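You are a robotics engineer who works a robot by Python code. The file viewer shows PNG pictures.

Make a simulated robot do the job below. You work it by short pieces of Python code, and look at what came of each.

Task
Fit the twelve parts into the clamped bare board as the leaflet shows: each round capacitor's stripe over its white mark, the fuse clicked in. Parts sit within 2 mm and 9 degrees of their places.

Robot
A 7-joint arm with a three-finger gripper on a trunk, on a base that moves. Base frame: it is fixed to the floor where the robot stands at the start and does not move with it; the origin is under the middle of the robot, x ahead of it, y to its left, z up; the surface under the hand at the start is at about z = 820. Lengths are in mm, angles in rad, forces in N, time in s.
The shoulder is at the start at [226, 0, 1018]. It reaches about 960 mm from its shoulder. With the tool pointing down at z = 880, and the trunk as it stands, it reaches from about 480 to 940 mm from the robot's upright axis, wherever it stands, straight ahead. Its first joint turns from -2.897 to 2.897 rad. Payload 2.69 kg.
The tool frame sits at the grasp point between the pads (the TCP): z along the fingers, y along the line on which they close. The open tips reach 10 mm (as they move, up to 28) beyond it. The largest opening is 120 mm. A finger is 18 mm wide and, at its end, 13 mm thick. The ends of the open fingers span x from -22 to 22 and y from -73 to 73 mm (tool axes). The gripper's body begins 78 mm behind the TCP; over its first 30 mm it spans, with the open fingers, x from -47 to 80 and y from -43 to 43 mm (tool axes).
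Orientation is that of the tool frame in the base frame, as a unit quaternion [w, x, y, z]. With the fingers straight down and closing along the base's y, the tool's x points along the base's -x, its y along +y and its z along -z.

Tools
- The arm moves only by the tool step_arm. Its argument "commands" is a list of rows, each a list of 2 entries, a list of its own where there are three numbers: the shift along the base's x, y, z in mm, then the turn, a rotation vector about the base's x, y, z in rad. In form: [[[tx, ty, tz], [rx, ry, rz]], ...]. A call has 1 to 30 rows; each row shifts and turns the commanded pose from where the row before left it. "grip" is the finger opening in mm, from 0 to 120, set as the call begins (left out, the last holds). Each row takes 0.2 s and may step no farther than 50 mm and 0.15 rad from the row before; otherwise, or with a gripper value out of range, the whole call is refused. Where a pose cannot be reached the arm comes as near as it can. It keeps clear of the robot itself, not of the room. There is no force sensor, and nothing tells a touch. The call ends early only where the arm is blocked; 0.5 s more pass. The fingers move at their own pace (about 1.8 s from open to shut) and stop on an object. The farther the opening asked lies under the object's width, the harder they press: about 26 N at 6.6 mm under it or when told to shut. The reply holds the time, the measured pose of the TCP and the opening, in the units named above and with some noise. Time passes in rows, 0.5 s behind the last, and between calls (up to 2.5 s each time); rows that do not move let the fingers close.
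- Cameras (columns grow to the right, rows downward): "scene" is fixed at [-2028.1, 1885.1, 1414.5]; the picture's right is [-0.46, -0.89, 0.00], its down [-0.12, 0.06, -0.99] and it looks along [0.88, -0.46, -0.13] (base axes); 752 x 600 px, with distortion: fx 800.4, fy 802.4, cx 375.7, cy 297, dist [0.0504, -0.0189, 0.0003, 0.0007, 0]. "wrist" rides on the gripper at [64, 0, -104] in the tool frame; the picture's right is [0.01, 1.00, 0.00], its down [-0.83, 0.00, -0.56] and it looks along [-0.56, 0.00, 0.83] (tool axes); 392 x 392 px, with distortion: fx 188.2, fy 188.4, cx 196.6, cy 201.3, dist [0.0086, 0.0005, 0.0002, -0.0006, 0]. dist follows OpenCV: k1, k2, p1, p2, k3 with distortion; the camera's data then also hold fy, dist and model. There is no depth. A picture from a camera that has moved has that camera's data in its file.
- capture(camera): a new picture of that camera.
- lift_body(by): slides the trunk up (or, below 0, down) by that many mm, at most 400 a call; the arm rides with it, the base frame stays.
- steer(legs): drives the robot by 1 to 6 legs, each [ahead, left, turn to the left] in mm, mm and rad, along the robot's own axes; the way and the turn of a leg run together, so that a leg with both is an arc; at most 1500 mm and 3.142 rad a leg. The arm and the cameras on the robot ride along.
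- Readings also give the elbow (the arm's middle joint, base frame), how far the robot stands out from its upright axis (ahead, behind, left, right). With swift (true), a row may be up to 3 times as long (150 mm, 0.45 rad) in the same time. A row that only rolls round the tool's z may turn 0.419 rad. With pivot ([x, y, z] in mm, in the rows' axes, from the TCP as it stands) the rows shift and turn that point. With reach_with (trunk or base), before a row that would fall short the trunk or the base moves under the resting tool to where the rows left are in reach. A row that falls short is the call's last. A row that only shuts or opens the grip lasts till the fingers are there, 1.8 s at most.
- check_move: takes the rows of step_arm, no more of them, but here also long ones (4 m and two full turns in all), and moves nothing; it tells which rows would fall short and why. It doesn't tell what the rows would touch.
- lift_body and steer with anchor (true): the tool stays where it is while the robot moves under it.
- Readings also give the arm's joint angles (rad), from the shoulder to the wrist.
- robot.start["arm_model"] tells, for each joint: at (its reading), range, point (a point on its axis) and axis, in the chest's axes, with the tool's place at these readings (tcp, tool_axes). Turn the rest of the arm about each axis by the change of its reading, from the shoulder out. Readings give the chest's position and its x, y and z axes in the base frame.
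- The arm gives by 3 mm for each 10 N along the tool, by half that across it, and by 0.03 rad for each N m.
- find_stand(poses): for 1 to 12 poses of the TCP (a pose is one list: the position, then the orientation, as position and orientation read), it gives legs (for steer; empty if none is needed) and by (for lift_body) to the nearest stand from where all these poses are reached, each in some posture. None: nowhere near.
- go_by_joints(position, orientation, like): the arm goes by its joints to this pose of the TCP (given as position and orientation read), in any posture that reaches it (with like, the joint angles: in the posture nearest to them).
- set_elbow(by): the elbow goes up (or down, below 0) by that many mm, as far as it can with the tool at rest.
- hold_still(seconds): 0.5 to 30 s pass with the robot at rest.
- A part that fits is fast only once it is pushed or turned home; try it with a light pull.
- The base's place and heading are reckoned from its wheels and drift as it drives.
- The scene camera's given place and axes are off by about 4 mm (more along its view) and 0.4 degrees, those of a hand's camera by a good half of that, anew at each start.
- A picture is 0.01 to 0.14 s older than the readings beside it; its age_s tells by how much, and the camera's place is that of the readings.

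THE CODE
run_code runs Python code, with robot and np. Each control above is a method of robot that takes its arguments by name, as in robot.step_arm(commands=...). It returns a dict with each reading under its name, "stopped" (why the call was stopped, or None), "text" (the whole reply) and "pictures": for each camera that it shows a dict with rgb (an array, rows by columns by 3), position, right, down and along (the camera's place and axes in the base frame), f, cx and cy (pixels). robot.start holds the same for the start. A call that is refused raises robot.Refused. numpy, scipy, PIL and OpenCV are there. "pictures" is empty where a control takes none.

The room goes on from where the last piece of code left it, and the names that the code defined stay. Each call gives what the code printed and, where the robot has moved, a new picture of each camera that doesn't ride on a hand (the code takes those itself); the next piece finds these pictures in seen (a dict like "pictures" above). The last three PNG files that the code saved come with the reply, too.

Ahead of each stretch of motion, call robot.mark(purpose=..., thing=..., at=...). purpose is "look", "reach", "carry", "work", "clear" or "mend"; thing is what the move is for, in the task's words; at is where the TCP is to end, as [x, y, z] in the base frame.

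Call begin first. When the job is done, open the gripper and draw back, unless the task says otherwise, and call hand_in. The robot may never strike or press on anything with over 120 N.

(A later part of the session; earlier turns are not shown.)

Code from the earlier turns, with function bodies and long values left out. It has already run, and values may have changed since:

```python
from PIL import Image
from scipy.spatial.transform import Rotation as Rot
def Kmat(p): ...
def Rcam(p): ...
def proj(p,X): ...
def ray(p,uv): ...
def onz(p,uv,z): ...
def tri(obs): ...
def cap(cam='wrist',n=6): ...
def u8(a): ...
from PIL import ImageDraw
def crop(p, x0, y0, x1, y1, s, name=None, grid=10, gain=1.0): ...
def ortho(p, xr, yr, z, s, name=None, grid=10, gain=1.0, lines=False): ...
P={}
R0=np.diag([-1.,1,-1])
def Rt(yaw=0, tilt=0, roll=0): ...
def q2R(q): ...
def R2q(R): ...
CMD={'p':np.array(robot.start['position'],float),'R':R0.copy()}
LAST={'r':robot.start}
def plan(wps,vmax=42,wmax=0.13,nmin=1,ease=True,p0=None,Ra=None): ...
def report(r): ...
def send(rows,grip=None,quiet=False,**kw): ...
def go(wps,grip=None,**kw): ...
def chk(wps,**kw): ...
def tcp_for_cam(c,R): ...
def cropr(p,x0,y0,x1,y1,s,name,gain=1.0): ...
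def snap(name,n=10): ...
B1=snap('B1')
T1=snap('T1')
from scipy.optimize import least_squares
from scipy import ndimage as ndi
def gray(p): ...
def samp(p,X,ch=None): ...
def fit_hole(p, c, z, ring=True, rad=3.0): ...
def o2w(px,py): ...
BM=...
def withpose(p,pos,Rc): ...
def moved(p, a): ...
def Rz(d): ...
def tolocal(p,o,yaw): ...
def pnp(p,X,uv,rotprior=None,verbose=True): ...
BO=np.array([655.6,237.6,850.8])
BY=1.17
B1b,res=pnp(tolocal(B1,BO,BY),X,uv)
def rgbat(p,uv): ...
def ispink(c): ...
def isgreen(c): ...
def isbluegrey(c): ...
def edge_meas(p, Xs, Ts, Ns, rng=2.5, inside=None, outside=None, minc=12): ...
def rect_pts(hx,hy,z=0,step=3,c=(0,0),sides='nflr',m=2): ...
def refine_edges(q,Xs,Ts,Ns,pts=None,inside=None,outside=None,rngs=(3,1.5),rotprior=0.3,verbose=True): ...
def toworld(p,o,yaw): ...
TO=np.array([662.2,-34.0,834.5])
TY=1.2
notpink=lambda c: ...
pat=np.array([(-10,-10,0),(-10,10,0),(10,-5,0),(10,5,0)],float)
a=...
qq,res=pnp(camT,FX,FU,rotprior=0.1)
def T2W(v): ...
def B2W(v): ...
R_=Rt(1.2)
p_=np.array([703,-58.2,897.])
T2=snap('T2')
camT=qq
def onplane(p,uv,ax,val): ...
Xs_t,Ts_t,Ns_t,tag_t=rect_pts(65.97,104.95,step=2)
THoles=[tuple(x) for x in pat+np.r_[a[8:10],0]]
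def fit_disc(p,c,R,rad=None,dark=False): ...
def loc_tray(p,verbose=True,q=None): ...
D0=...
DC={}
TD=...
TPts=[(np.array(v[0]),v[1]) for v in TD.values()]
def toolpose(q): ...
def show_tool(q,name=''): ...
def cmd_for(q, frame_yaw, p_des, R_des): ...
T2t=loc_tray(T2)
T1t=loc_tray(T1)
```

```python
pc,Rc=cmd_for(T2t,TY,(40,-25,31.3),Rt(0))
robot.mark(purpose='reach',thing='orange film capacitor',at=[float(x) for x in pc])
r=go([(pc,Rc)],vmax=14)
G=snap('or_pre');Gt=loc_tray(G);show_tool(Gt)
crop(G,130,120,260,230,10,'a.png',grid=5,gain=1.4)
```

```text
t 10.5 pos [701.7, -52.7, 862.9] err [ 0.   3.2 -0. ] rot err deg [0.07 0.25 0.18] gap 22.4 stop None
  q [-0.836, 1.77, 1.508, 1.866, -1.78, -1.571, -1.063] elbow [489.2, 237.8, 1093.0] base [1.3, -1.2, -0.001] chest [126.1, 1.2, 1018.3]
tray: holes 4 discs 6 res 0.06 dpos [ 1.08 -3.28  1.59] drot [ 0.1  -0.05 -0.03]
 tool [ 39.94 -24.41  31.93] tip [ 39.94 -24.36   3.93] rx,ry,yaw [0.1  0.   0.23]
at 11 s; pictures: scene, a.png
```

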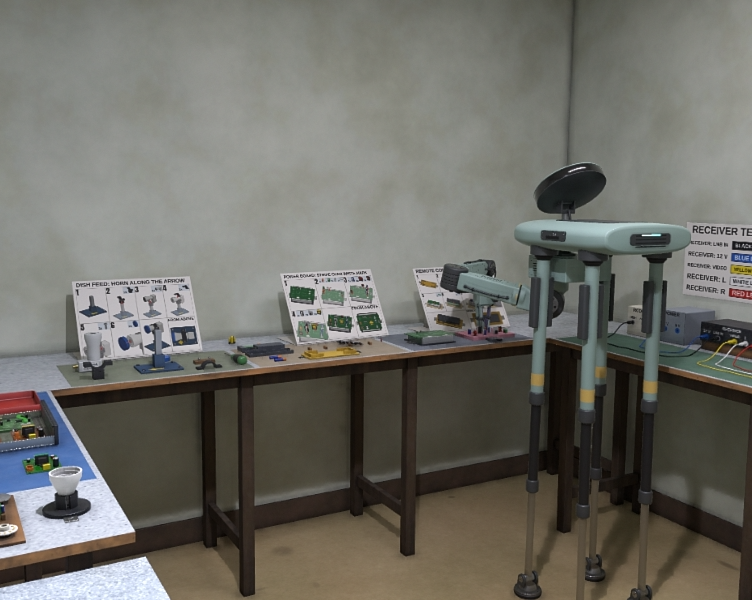

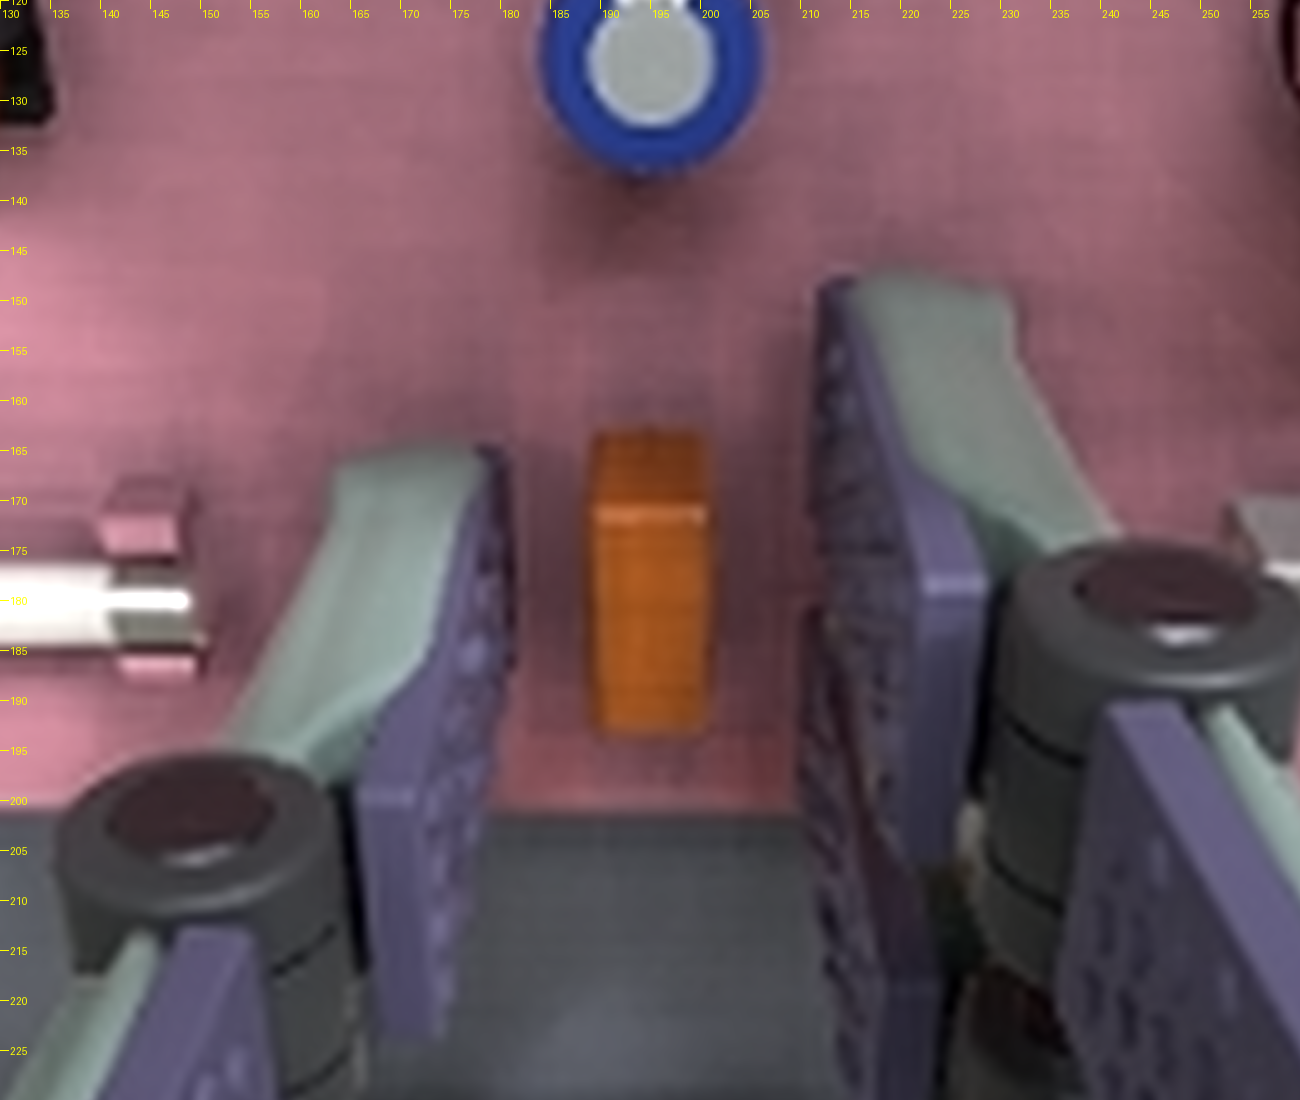

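```python
Z=[[0,0,0],[0,0,0]]
r=send([Z],grip=0)
G=snap('or_grip');Gt=loc_tray(G);show_tool(Gt)
crop(G,130,120,260,230,10,'a.png',grid=5,gain=1.4)
```

```text
t 11.5 pos [701.6, -52.7, 863.0] err [-0.1  3.2  0.1] rot err deg [0.07 0.13 0.18] gap 9.3 stop None
  q [-0.836, 1.77, 1.508, 1.866, -1.78, -1.571, -1.063] elbow [486.1, 237.8, 1093.0] base [1.3, -1.2, -0.001] chest [126.0, 1.2, 1018.3]
tray: holes 4 discs 6 res 0.06 dpos [ 1.01 -3.4   0.98] drot [ 0.12 -0.03 -0.03]
 tool [ 39.76 -24.5   31.41] tip [ 39.76 -24.44   3.41] rx,ry,yaw [0.12 0.01 0.23]
at 12 s; pictures: scene, a.png
```

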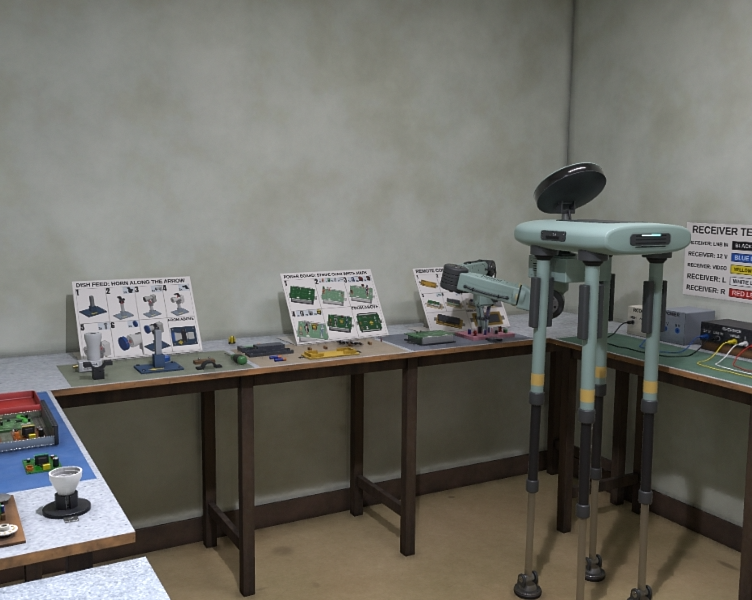

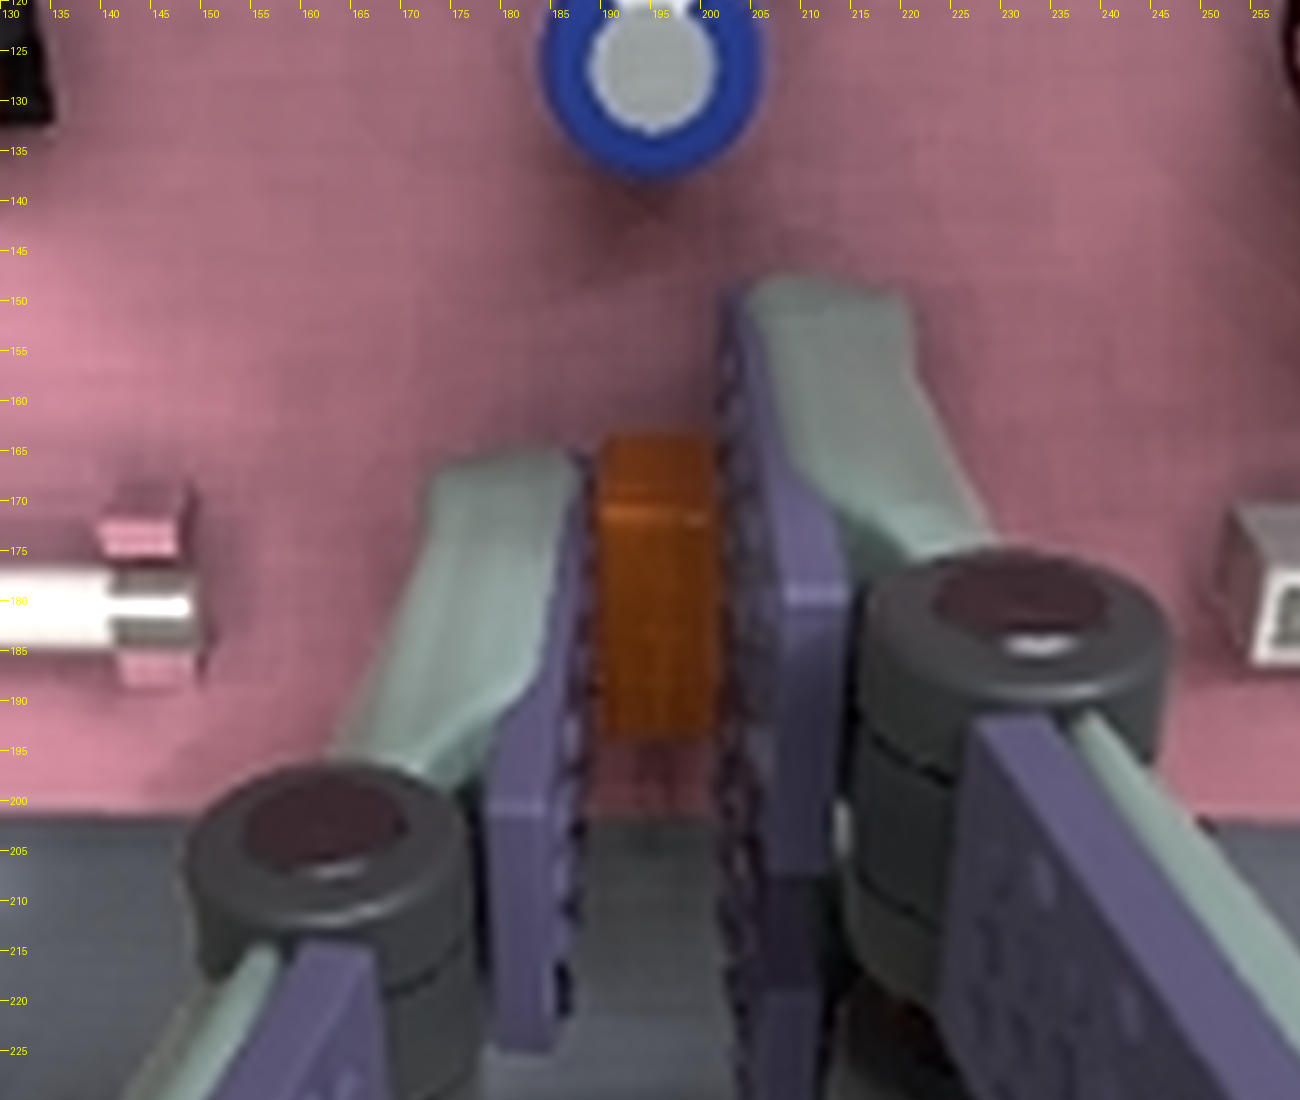

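```python
from scipy.spatial.transform import Slerp
def arc(p1,R1,ztop,up=8,r=30,down=10,vmax=42,wmax=0.13,mid=None):
    # rows: slow vertical start, rounded rise, traverse with the turn, rounded descent, slow vertical end
    p0=CMD['p'].copy();Ra=CMD['R'].copy();p1=np.array(p1,float)
    rows=[]
    if up: rows.append([[0,0,float(up)],[0,0,0]]); p0=p0+[0,0,up]
    d=p1-p0;d[2]=0;L=np.linalg.norm(d);e=d/max(L,1e-6);r=min(r,L/2)
    a=np.r_[p0[:2],max(ztop,p0[2])];b=np.r_[p1[:2],max(ztop,p1[2])]
    pts=[]
    h0=min(a[2]-p0[2],15);h1=min(b[2]-p1[2],15)
    for t in np.linspace(0,1,5): pts.append((1-t)**2*(a-[0,0,h0])+2*t*(1-t)*a+t*t*(a+e*r))
    for t in np.linspace(0,1,5): pts.append((1-t)**2*(b-e*r)+2*t*(1-t)*b+t*t*(b-[0,0,h1]))
    pts.append(p1)
    rv=Rot.from_matrix(R1@Ra.T).as_rotvec()
    if mid is not None and np.sign(rv[2])!=np.sign(mid): rv=rv*(1-2*np.pi/np.linalg.norm(rv))
    wps=[]
    for p in pts:
        s=np.clip((p-p0)@e/max(L,1e-6),0,1) if L>1 else 1
        if wps and abs(s-wps[-1][2])*np.linalg.norm(rv)>1.5:
            sm=(s+wps[-1][2])/2; wps.append(((p+wps[-1][0])/2,Rot.from_rotvec(rv*sm).as_matrix()@Ra,sm))
        wps.append((p,Rot.from_rotvec(rv*s).as_matrix()@Ra,s))
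    return rows+plan(wps,vmax=vmax,wmax=wmax,p0=p0,Ra=Ra)
def showrows(rows):
    p=CMD['p'].copy();o=[]
    for t,w in rows: p=p+t;o.append(np.round(p).astype(int).tolist())
    print(len(rows),o)
OFFB=np.array([0.5,-1.5,2.4]);OFFT=np.array([1.0,-2.0,3.0])
def cmdB(v): return B2W(np.array(v,float)-OFFB)
def cmdT(v): return T2W(np.array(v,float)-OFFT)
p1=cmdB((-2,70,31.4+13));R1=Rt(BY+0.25)
rows=arc(p1,R1,CMD['p'][2]+50);showrows(rows)
robot.mark(purpose='carry',thing='orange film capacitor',at=[float(x) for x in cmdB((-2,70,31.4))])
r=send(rows)
H=snap('or_hover')
crop(H,0,0,392,300,4,'a.png',grid=20,gain=1.3)
crop(H,130,120,260,230,10,'b.png',grid=5,gain=1.4)
```

```text
13 [[702, -56, 871], [702, -56, 891], [698, -32, 913], [693, 7, 913], [688, 46, 913], [682, 85, 913], [677, 123, 913], [672, 162, 913], [666, 201, 913], [661, 240, 913], [656, 279, 913], [652, 307, 904], [652, 309, 893]]
t 14.6 pos [647.7, 308.9, 892.3] err [-3.9 -0.1 -0.5] rot err deg [-0.12  0.11  0.18] gap 9.3 stop None
  q [-1.48, 1.716, 1.414, 1.672, -1.733, -1.71, -0.241] elbow [293.0, 351.8, 1070.1] base [1.3, -1.2, -0.001] chest [125.8, -0.3, 1014.6]
at 15 s; pictures: scene, a.png, b.png
```

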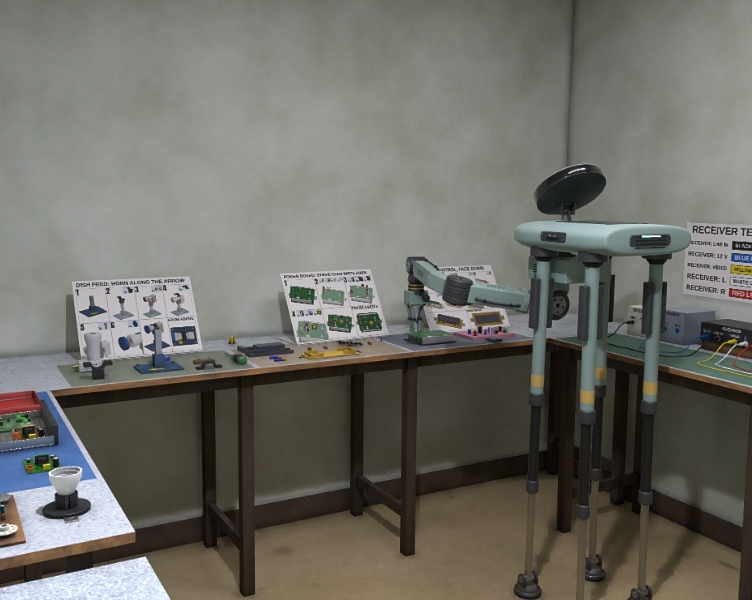

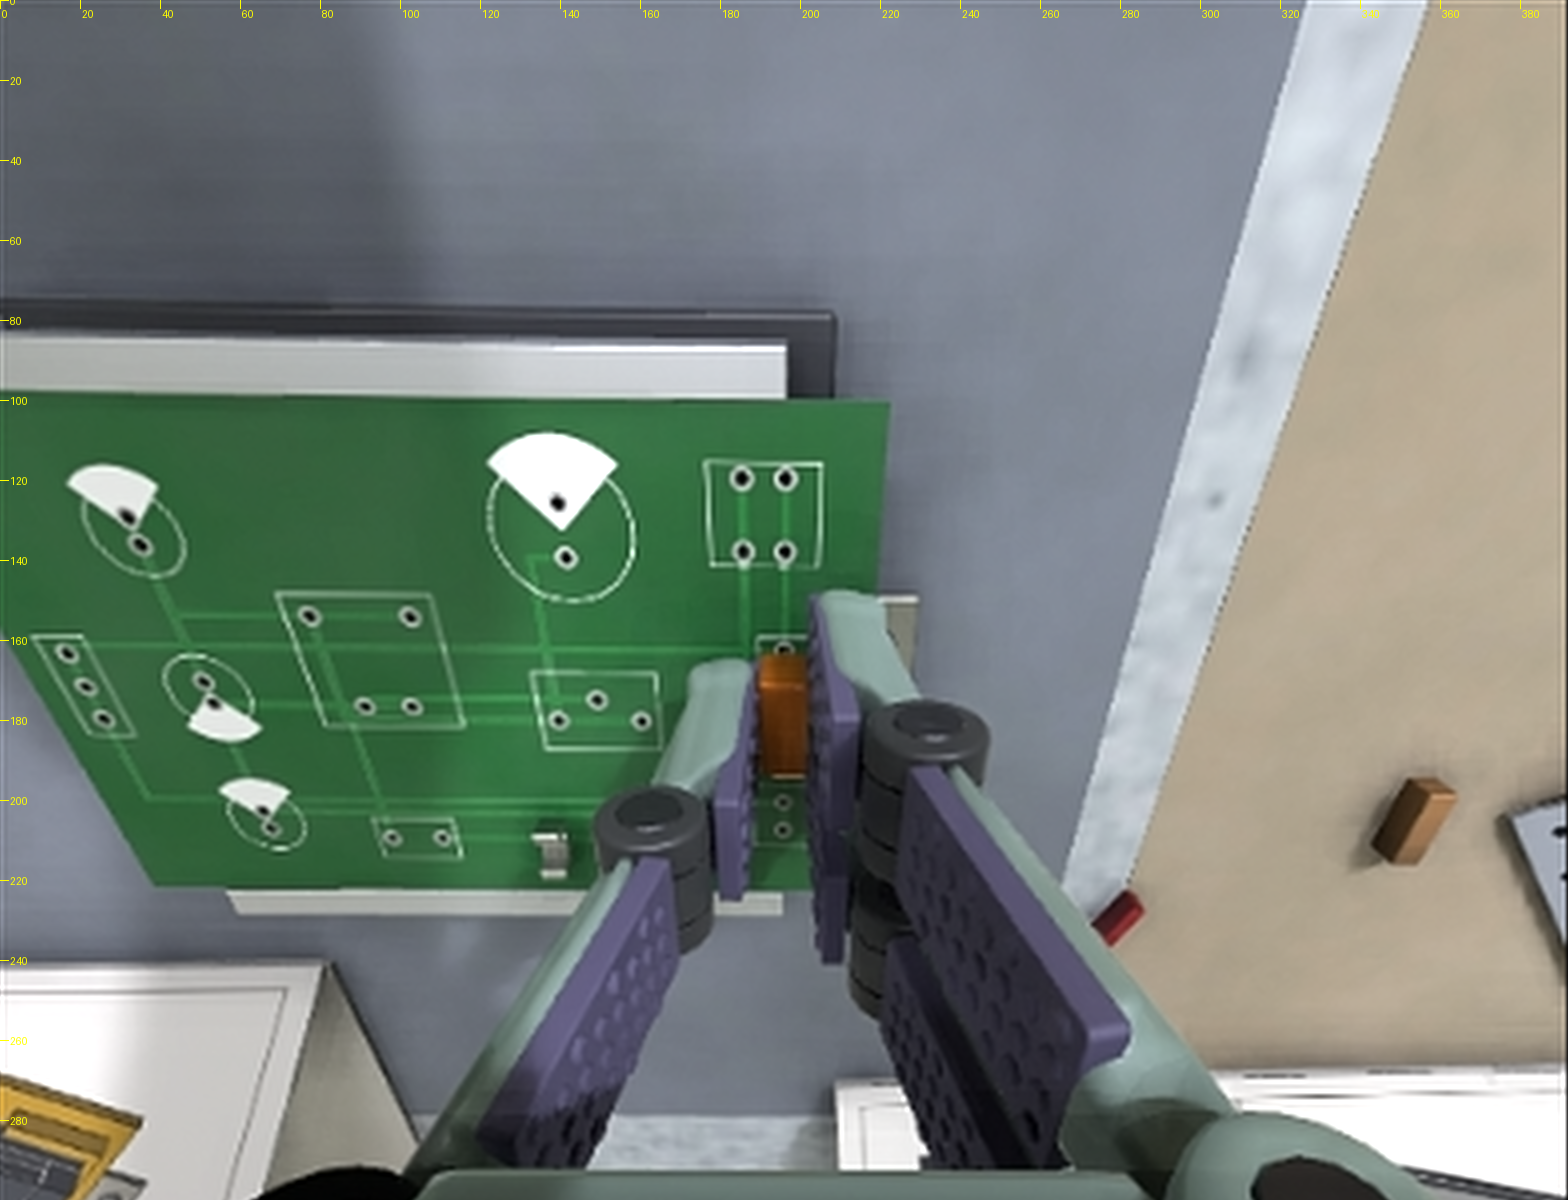

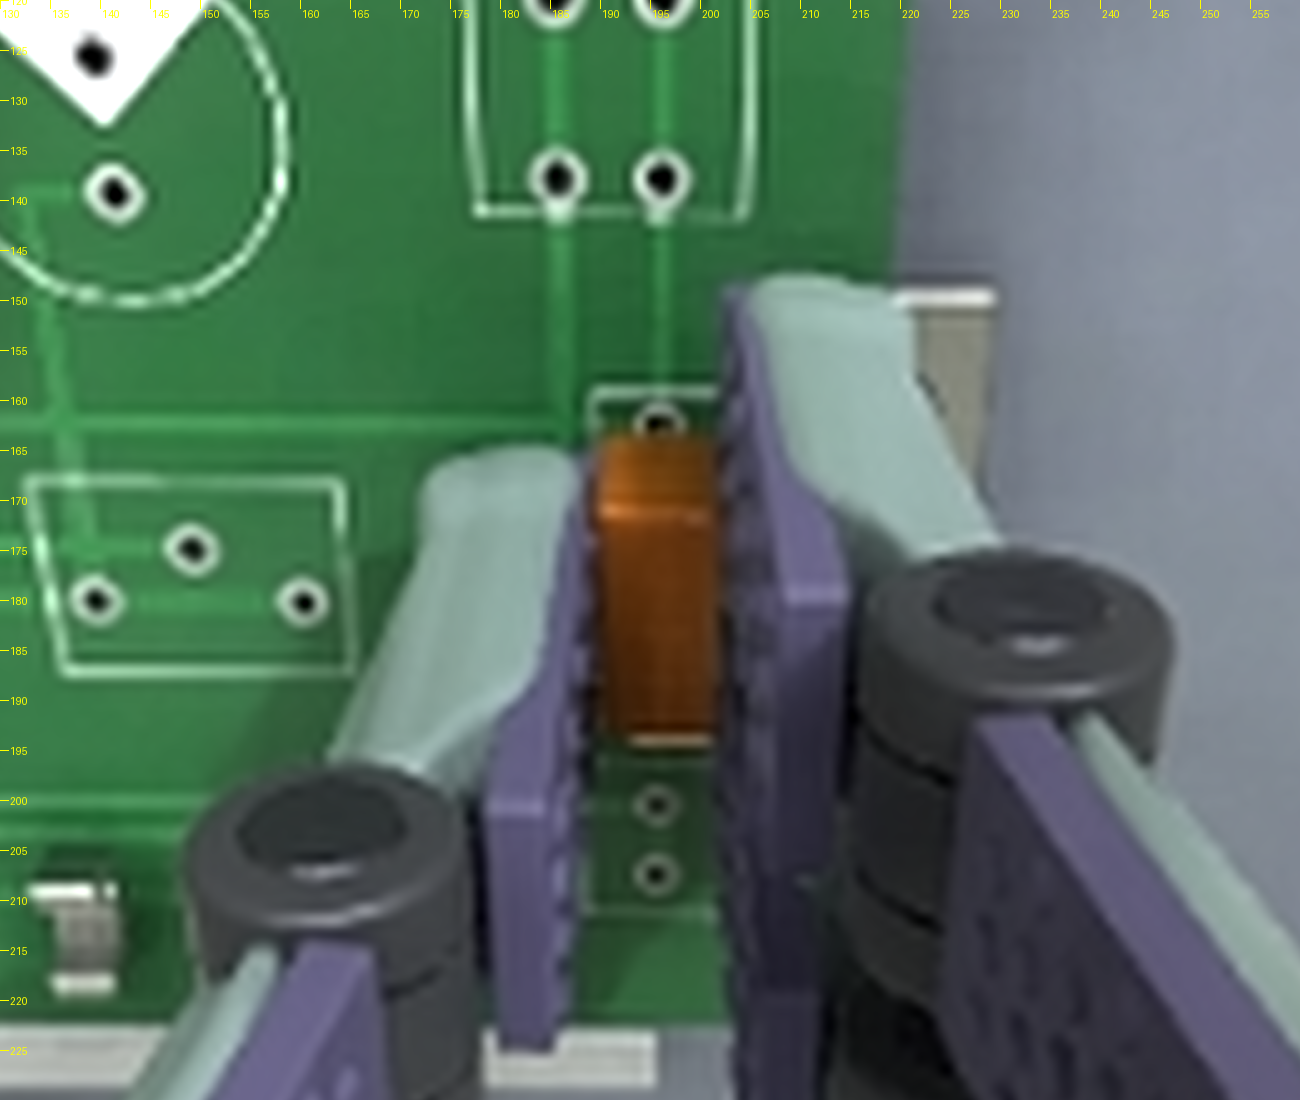

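```python
ONWHITE=[('big',1),('b1',1),('b2',0),('b3',1)]
DONE=[]
Xs_b,Ts_b,Ns_b,tag_b=rect_pts(55.1,87.7,step=3)
def loc_board(p,verbose=True,q=None,skip=()):
    q0=tolocal(p,BO,BY); q=q0 if q is None else q
    # coarse: best xy shift by template score
    HH=np.array([(x,y,0) for k in BM if k not in DONE for x,y in BM[k]],float)
    ang=np.arange(8)*np.pi/4; ringp=np.c_[np.cos(ang),np.sin(ang),0*ang]*1.6
    best=(-1e9,None); g=gray(p)
    def S(X):
        uv=proj(q,X); return ndi.map_coordinates(g,[uv[:,1],uv[:,0]],order=1,mode='nearest')
    for dz in (-3,-1.5,0,1.5,3):
      for dx in np.arange(-6,6.1,0.75):
        for dy in np.arange(-6,6.1,0.75):
            h=HH+[dx,dy,dz]; c=S(h); rr=S((h[:,None]+ringp).reshape(-1,3)).reshape(-1,8)
            sc=np.clip(np.percentile(rr,20,axis=1)-c,0,None).sum()
            if sc>best[0]: best=(sc,np.array([dx,dy,dz]))
    q=moved(q,np.r_[-best[1],0,0,0])
    for it in range(2):
        Xp=[];Up=[]
        for k in BM:
            if k in DONE or k in skip: continue
            for i,h in enumerate(BM[k]):
                u=proj(q,h+(0,))[0]
                if not((u>6).all() and u[0]<385 and u[1]<285): continue
                w=(k,i) in ONWHITE
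                try: r=fit_hole(q,h,0,ring=not w,rad=1.9 if w else 2.9)
                except Exception: r=None
                if r and r[2]>0.82 and r[3][1]<-30 and np.linalg.norm(r[0]-h)<(1.5 if it==0 else 0.5): Xp.append(h+(0,));Up.append(r[1])
        q=refine_edges(q,Xs_b,Ts_b,Ns_b,pts=(np.array(Xp,float),np.array(Up)),inside=isgreen,outside=lambda c:~isgreen(c),rngs=(2,),rotprior=0.3,verbose=False)
    if verbose: print('board: holes',len(Xp),'res',np.round(np.sqrt(((proj(q,Xp)-np.array(Up))**2).mean()),2) if Xp else None,'dpos',np.round(q['position']-q0['position'],2),'drot',np.round(np.degrees(Rot.from_matrix(Rcam(q).T@Rcam(q0)).as_rotvec()),2))
    return q
Hb=loc_board(H);show_tool(Hb);print('cmd local',np.round(Rz(BY).T@(H['cmd_p']-BO),2))
def inhand(q):  # same picture, camera in tool frame
    return withpose(q,camT['position'],Rcam(camT))
def draw(q,segs,x0,y0,x1,y1,s,name=None,gain=1.4,im=None,col='cyan'):
    if im is None: im=crop(q,x0,y0,x1,y1,s,grid=5,gain=gain)
    d=ImageDraw.Draw(im)
    for sg in segs:
        uv=(proj(q,sg)-[x0,y0])*s; d.line([tuple(u) for u in uv],fill=col,width=1)
    if name: im.save(name)
    return im
def boxsegs(c,hx,hy,z0,z1):
    c=np.array(c[:2],float);cs=[c+[a*hx,b*hy] for a,b in [(-1,-1),(1,-1),(1,1),(-1,1),(-1,-1)]]
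    return [np.array([np.r_[p,z] for p in cs]) for z in (z0,z1)]+[np.array([np.r_[p,z0],np.r_[p,z1]]) for p in cs[:4]]
def circ(c,r,n=40): a=np.linspace(0,2*np.pi,n); return np.array(c,float)+np.c_[r*np.cos(a),r*np.sin(a),0*a]
Gp=loc_tray(P['or_pre'])
a_=draw(Gp,boxsegs((40,-25),9,4,0,14),175,150,215,205,18)
b_=draw(Gt,boxsegs((40,-24.5),9,4,0,14),175,150,215,205,18)
def side(ims,name):
    W=sum(i.size[0] for i in ims);Hh=max(i.size[1] for i in ims);o=Image.new('RGB',(W,Hh));x=0
    for i in ims:o.paste(i,(x,0));x+=i.size[0]
    o.save(name)
side([a_,b_],'a.png')
```

```text
board: holes 23 res 0.06 dpos [ 0.45 -0.59  0.71] drot [ 0.04 -0.06 -0.14]
 tool [-5.12 69.92 43.75] tip [-5.12 69.97 15.75] rx,ry,yaw [ 0.09 -0.    0.17]
cmd local [-2.5 71.5 42. ]
tray: holes 4 discs 6 res 0.06 dpos [ 1.08 -3.28  1.59] drot [ 0.1  -0.05 -0.03]
at 15 s; pictures: a.png
```

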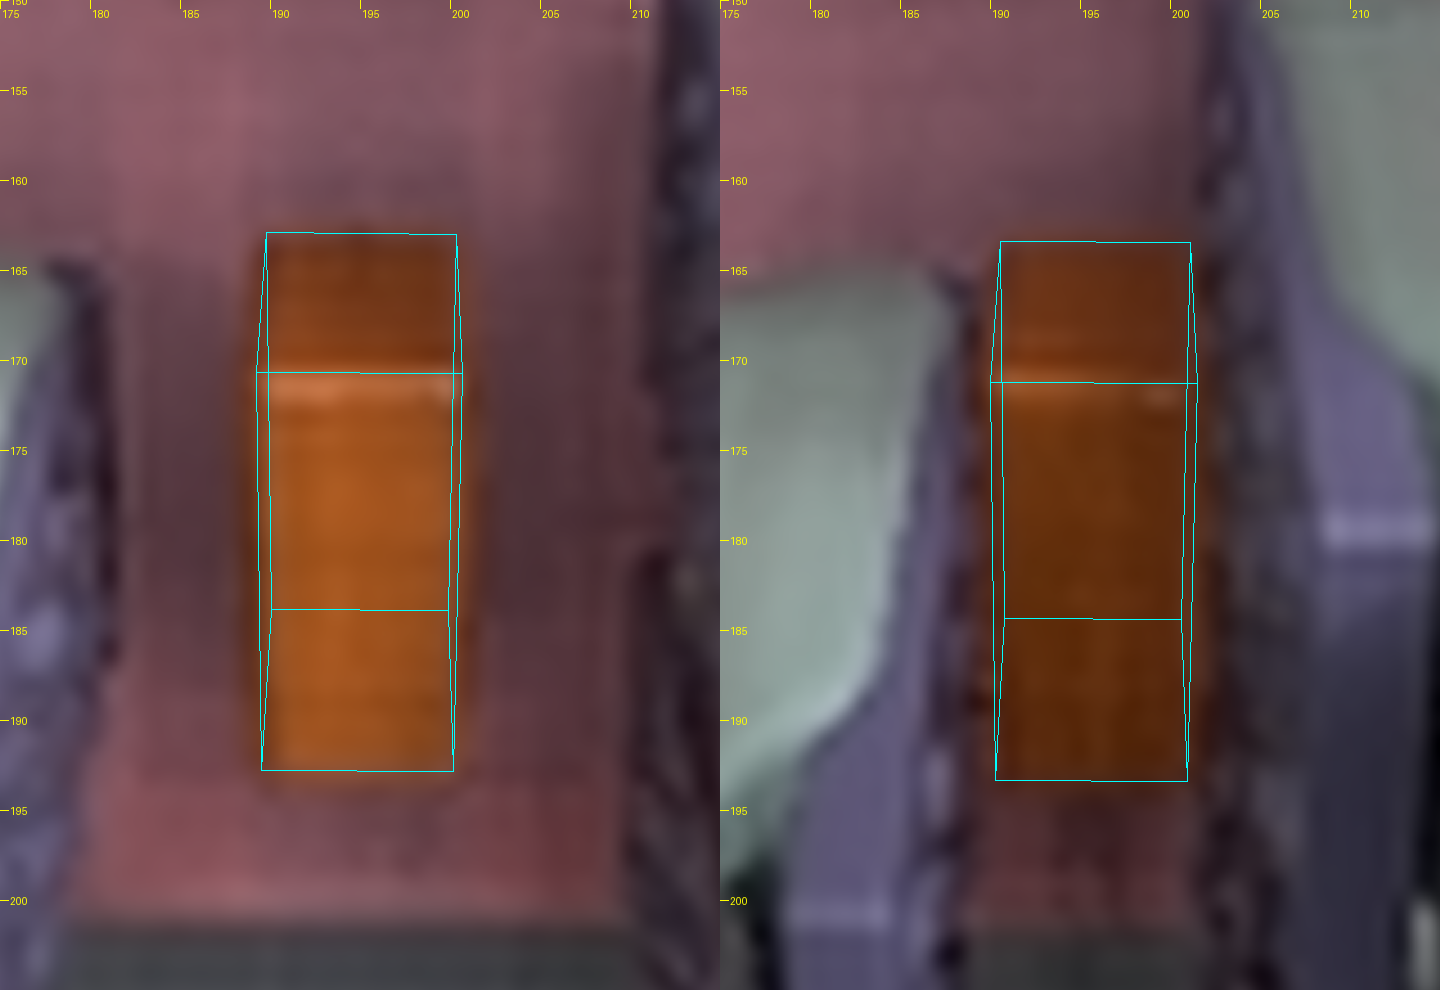

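```python
HELD={}
def set_held(q,c,yaw=0):
    p,R=toolpose(q); HELD['p']=R.T@(np.array(c,float)-p); HELD['R']=R.T@Rz(yaw); print('held',np.round(HELD['p'],2))
def part_pose(q,name='part'):
    p,R=toolpose(q); c=p+R@HELD['p']; Rp=R@HELD['R']
    print(name,np.round(c,2),'rx,ry,yaw',np.round(Rot.from_matrix(Rp).as_euler('xyz',degrees=True),2),'| tool-cmd',np.round(p-Rz(BY).T@(q['cmd_p']-BO),2)); return c,Rp
def cmd_part(q,c,yaw=0,fy=None):
    Rd=Rz(yaw)@HELD['R'].T; return cmd_for(q,BY if fy is None else fy,np.array(c,float)-Rd@HELD['p'],Rd)
set_held(Gt,(40,-24.47,0),0.1)
part_pose(Hb)
pc,Rc=cmd_part(Hb,(-2,70,6))
r=go([(pc,Rc)],nmin=2)
H=snap('or_h2');Hb=loc_board(H);part_pose(Hb)
crop(H,160,140,230,210,14,'a.png',grid=5,gain=1.4)
```

```text
held [-0.24 -0.04 31.41]
part [-4.87 69.93 12.34] rx,ry,yaw [-0.03 -0.01  0.04] | tool-cmd [-2.62 -1.58  1.75]
t 15.4 pos [652.1, 309.6, 886.3] err [-2.4  0.5 -0.2] rot err deg [-0.14  0.11  0.23] gap 9.3 stop None
  q [-1.47, 1.707, 1.422, 1.66, -1.723, -1.705, -0.237] elbow [296.1, 351.9, 1068.1] base [1.3, -1.2, -0.001] chest [125.8, -0.3, 1014.6]
board: holes 24 res 0.05 dpos [ 1.57 -1.22  0.73] drot [ 0.15 -0.12 -0.08]
part [-0.33 70.64  6.86] rx,ry,yaw [-0.03 -0.01  0.07] | tool-cmd [-0.95 -0.92  2.61]
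at 15 s; pictures: scene, a.png
```

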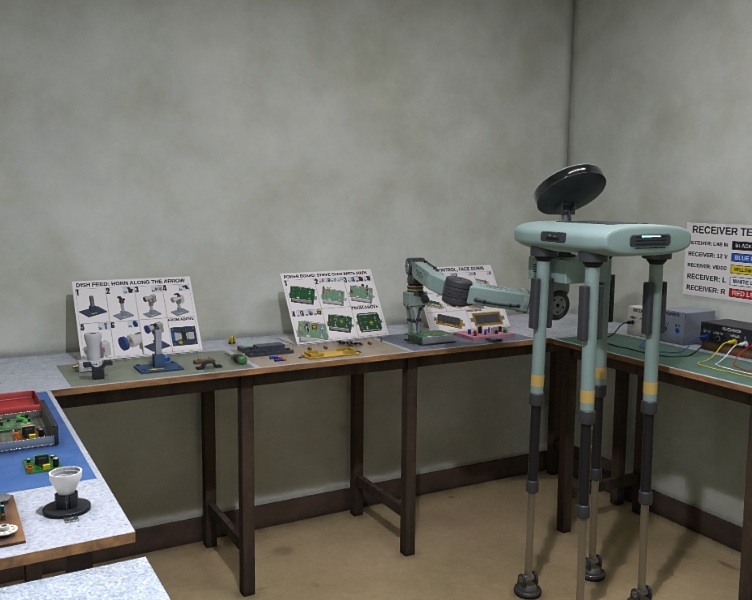

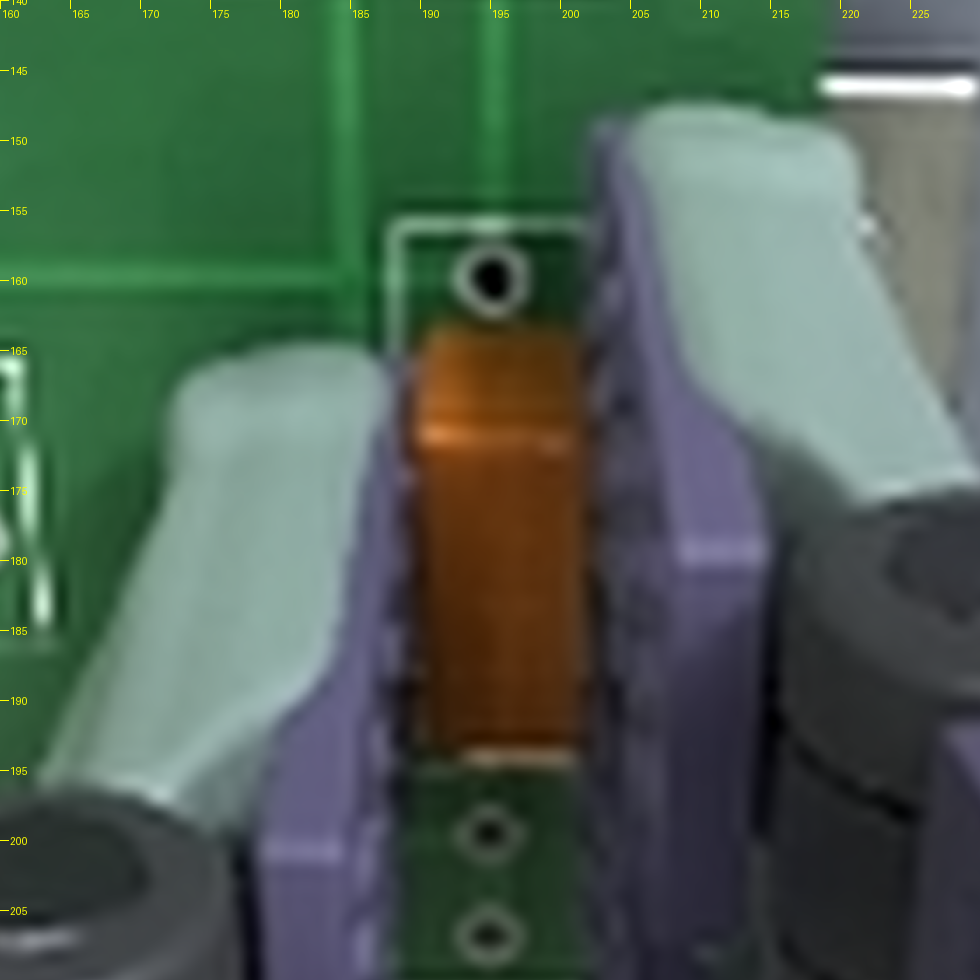

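```python
pc,Rc=cmd_part(Hb,(-2,70,5))
r=go([(pc,Rc)],nmin=2)
H=snap('or_h3');Hb=loc_board(H);part_pose(Hb)
crop(H,160,140,230,210,14,'a.png',grid=5,gain=1.4)
```

```text
t 16.0 pos [651.9, 309.6, 885.5] err [-1.   1.1  0.9] rot err deg [-0.17 -0.02  0.29] gap 9.3 stop None
  q [-1.47, 1.707, 1.424, 1.662, -1.721, -1.703, -0.239] elbow [296.2, 350.2, 1069.6] base [1.3, -1.2, -0.001] chest [125.8, -0.3, 1014.6]
board: holes 20 res 0.06 dpos [ 1.3  -0.57  1.71] drot [-0.03  0.01 -0.2 ]
part [-0.49 70.81  6.  ] rx,ry,yaw [-0.03  0.03  0.08] | tool-cmd [ 0.58 -0.1   3.61]
at 16 s; pictures: scene, a.png
```

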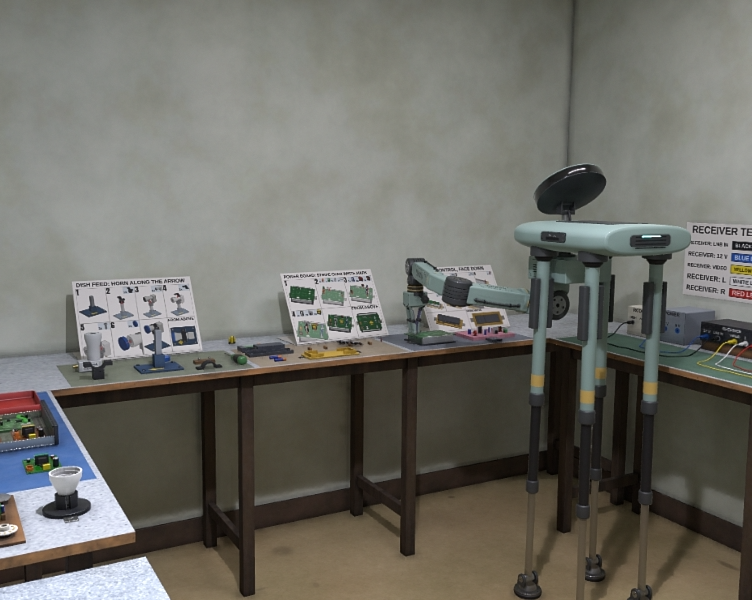

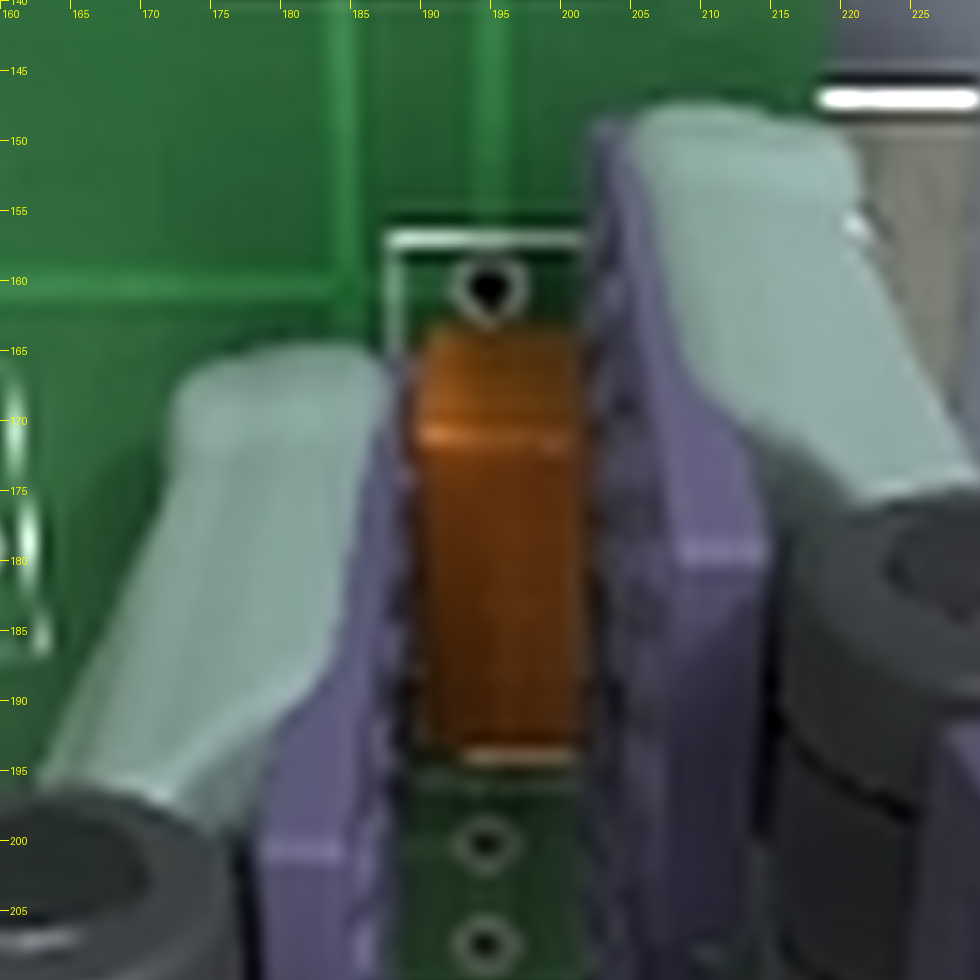

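```python
H=snap('or_h4');Hb=loc_board(H);part_pose(Hb);print(H['age_s'],H['position'],P['or_h3']['position'],P['or_h3']['age_s'])
x=robot.capture(camera='wrist');print(x['taken'],x['text'])
for k in ['B1','T1','T2','or_pre','or_grip','or_hover','or_h2','or_h3']: print(k,P[k]['age_s'],P[k]['read']['t'])
print(LAST['r']['text'])
```

```text
board: holes 20 res 0.06 dpos [ 1.29 -0.57  1.69] drot [-0.03  0.   -0.2 ]
part [-0.49 70.81  5.98] rx,ry,yaw [-0.03  0.03  0.08] | tool-cmd [ 0.58 -0.1   3.6 ]
0.09 [587.9 307.7 989.7] [587.9 307.7 989.7] 0.09
 taken
B1 0.095 5.7
T1 0.107 7.8
T2 0.104 9.4
or_pre 0.101 10.5
or_grip 0.099 11.5
or_hover 0.109 14.6
or_h2 0.091 15.4
or_h3 0.09 16.0
t: 16.0
position: [651.9, 309.6, 885.5]
orientation: [0.0, -0.014, 1.0, -0.001]
finger_gap: 9.3
joint angles: [-1.47, 1.707, 1.424, 1.662, -1.721, -1.703, -0.239]
elbow: [296.2, 350.2, 1069.6]
joints allow a turn about the tool's z of: [3.142, -2.793]
trunk travel left (down, up): [-595.0, 19.0]
robot x, y, heading: [1.3, -1.2, -0.001]
stands out: [700.0, 306.0, 411.0, 306.0]
chest position: [125.8, -0.3, 1014.6]
chest axes: [[1.0, 0.0, 0.0], [0.0, 1.0, 0.0], [0.0, 0.0, 1.0]]
at 16 s; pictures: none, as the robot has not moved
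```

```python
def still(s=0.5):
    r=robot.hold_still(seconds=s); LAST['r']=r; report(r); return r
still(1.0)
H=snap('or_h5');Hb=loc_board(H);part_pose(Hb)
```

```text
t 17.0 pos [651.9, 309.5, 885.5] err [-1.   1.   0.9] rot err deg [-0.17 -0.02  0.29] gap 9.3 stop None
  q [-1.47, 1.705, 1.424, 1.662, -1.721, -1.703, -0.239] elbow [296.2, 350.2, 1069.6] base [1.3, -1.2, -0.001] chest [125.8, -0.3, 1014.6]
board: holes 21 res 0.06 dpos [ 1.24 -0.52  1.24] drot [-0.03 -0.05 -0.19]
part [-0.49 70.74  5.61] rx,ry,yaw [-0.04 -0.04  0.08] | tool-cmd [ 0.54 -0.16  3.22]
at 17 s; pictures: scene
```

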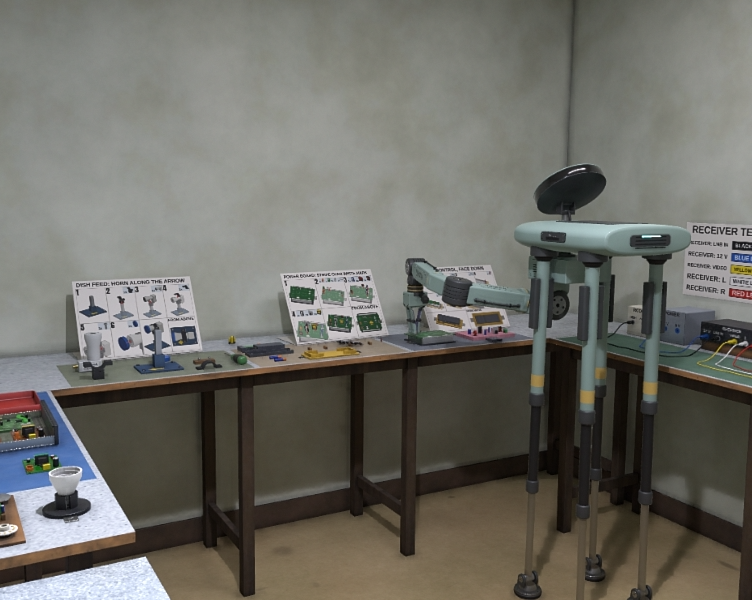

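```python
pc,Rc=cmd_part(Hb,(-2,70,4.8))
r=go([(pc,CMD['R'])],nmin=2)
H=snap('or_h6');Hb=loc_board(H);part_pose(Hb)
```

```text
t 17.5 pos [651.9, 309.6, 885.4] err [0.5 1.9 1.6] rot err deg [-0.06 -0.01  0.29] gap 9.3 stop None
  q [-1.471, 1.705, 1.424, 1.665, -1.721, -1.703, -0.241] elbow [299.5, 350.9, 1067.2] base [1.3, -1.2, -0.001] chest [125.7, -0.3, 1014.6]
board: holes 24 res 0.06 dpos [ 0.3  -0.43  0.83] drot [ 0.13 -0.01 -0.06]
part [-0.92 70.03  5.52] rx,ry,yaw [ 0.05 -0.05  0.09] | tool-cmd [ 1.59 -0.15  3.94]
at 18 s; pictures: scene
```

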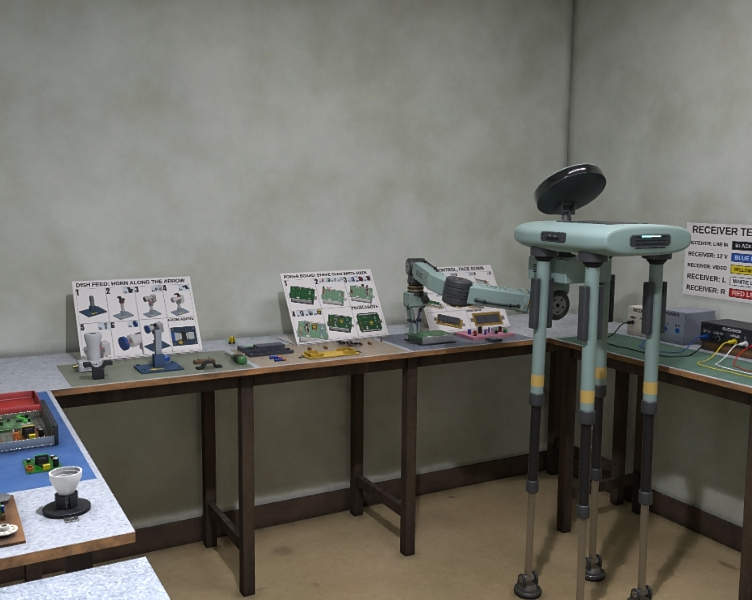

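```python
side([crop(P[k],183,152,209,200,15,grid=5,gain=1.7) for k in ['or_hover','or_h2','or_h5','or_h6']],'a.png')
for k in ['or_hover','or_h2','or_h3','or_h5','or_h6']: print(k,P[k]['read']['joint angles'],P[k]['position'])
S2=cap('scene',20);crop(S2,400,310,440,345,25,'b.png',gain=1.4)
```

```text
or_hover [-1.48, 1.716, 1.414, 1.672, -1.733, -1.71, -0.241] [584.3 306.8 997. ]
or_h2 [-1.47, 1.707, 1.422, 1.66, -1.723, -1.705, -0.237] [587.7 308.2 991.5]
or_h3 [-1.47, 1.707, 1.424, 1.662, -1.721, -1.703, -0.239] [587.9 307.7 989.7]
or_h5 [-1.47, 1.705, 1.424, 1.662, -1.721, -1.703, -0.239] [587.8 307.6 989.7]
or_h6 [-1.471, 1.705, 1.424, 1.665, -1.721, -1.703, -0.241] [588.3 306.6 990. ]
at 18 s; pictures: a.png, b.png
```

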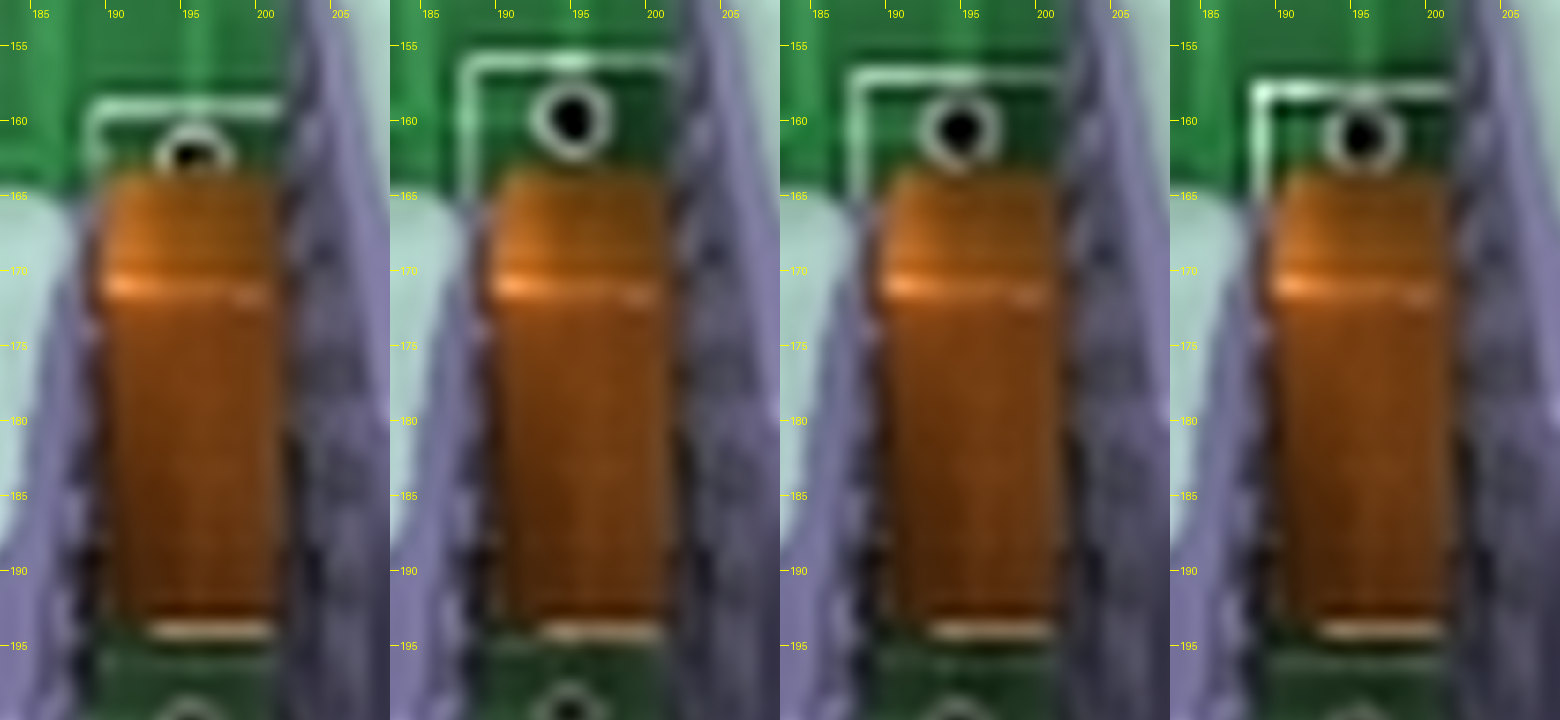

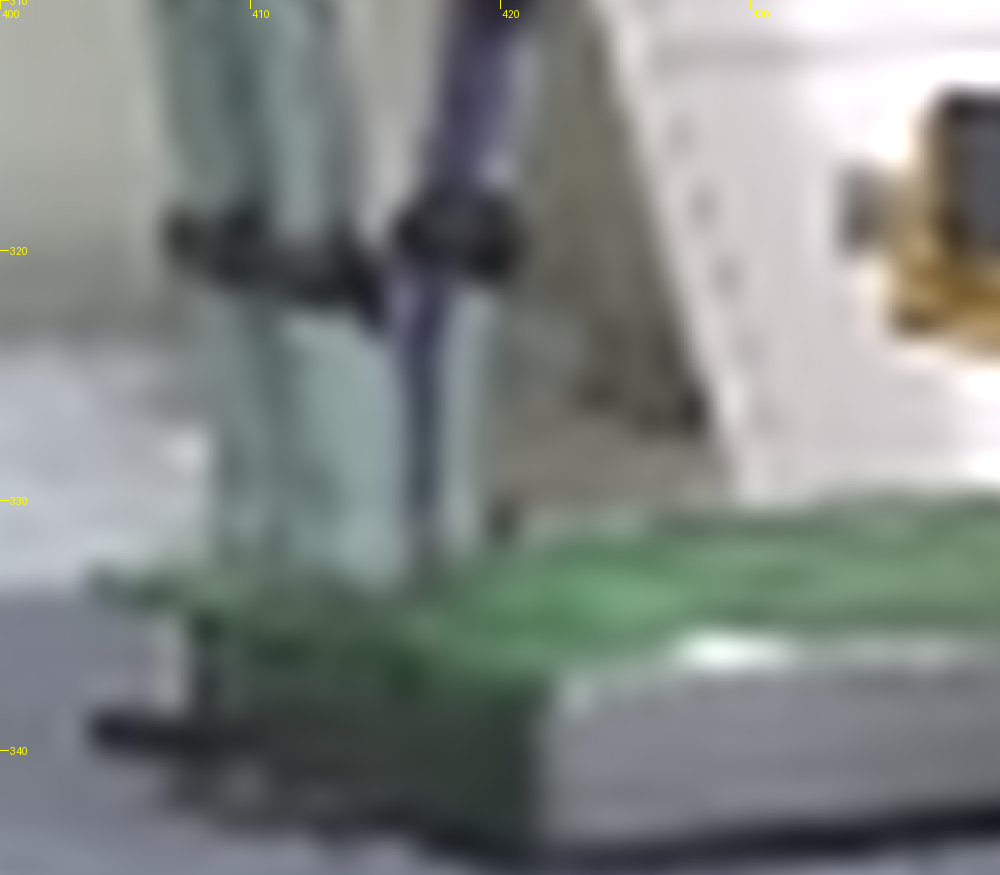

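```python
robot.mark(purpose='work',thing='orange film capacitor',at=[float(x) for x in CMD['p']+[0,0,-8]])
r=go([(CMD['p']+[-0.4,0,-3.3],CMD['R'])],nmin=2)
H=snap('or_h7');Hb=loc_board(H);part_pose(Hb)
side([crop(P[k],183,152,209,200,15,grid=5,gain=1.7) for k in ['or_h6','or_h7']],'a.png')
```

```text
t 18.2 pos [650.4, 307.7, 880.8] err [-0.6  0.   0.3] rot err deg [-0.06 -0.01  0.29] gap 9.3 stop None
  q [-1.475, 1.7, 1.428, 1.674, -1.714, -1.698, -0.244] elbow [295.9, 352.8, 1065.6] base [1.3, -1.2, -0.001] chest [125.8, -0.3, 1014.6]
board: holes 25 res 0.07 dpos [ 0.87 -0.87  1.11] drot [-0.   -0.05 -0.13]
part [-2.34 69.66  1.3 ] rx,ry,yaw [-0.02  0.03  0.08] | tool-cmd [ 0.62 -0.49  3.02]
at 18 s; pictures: scene, a.png
```

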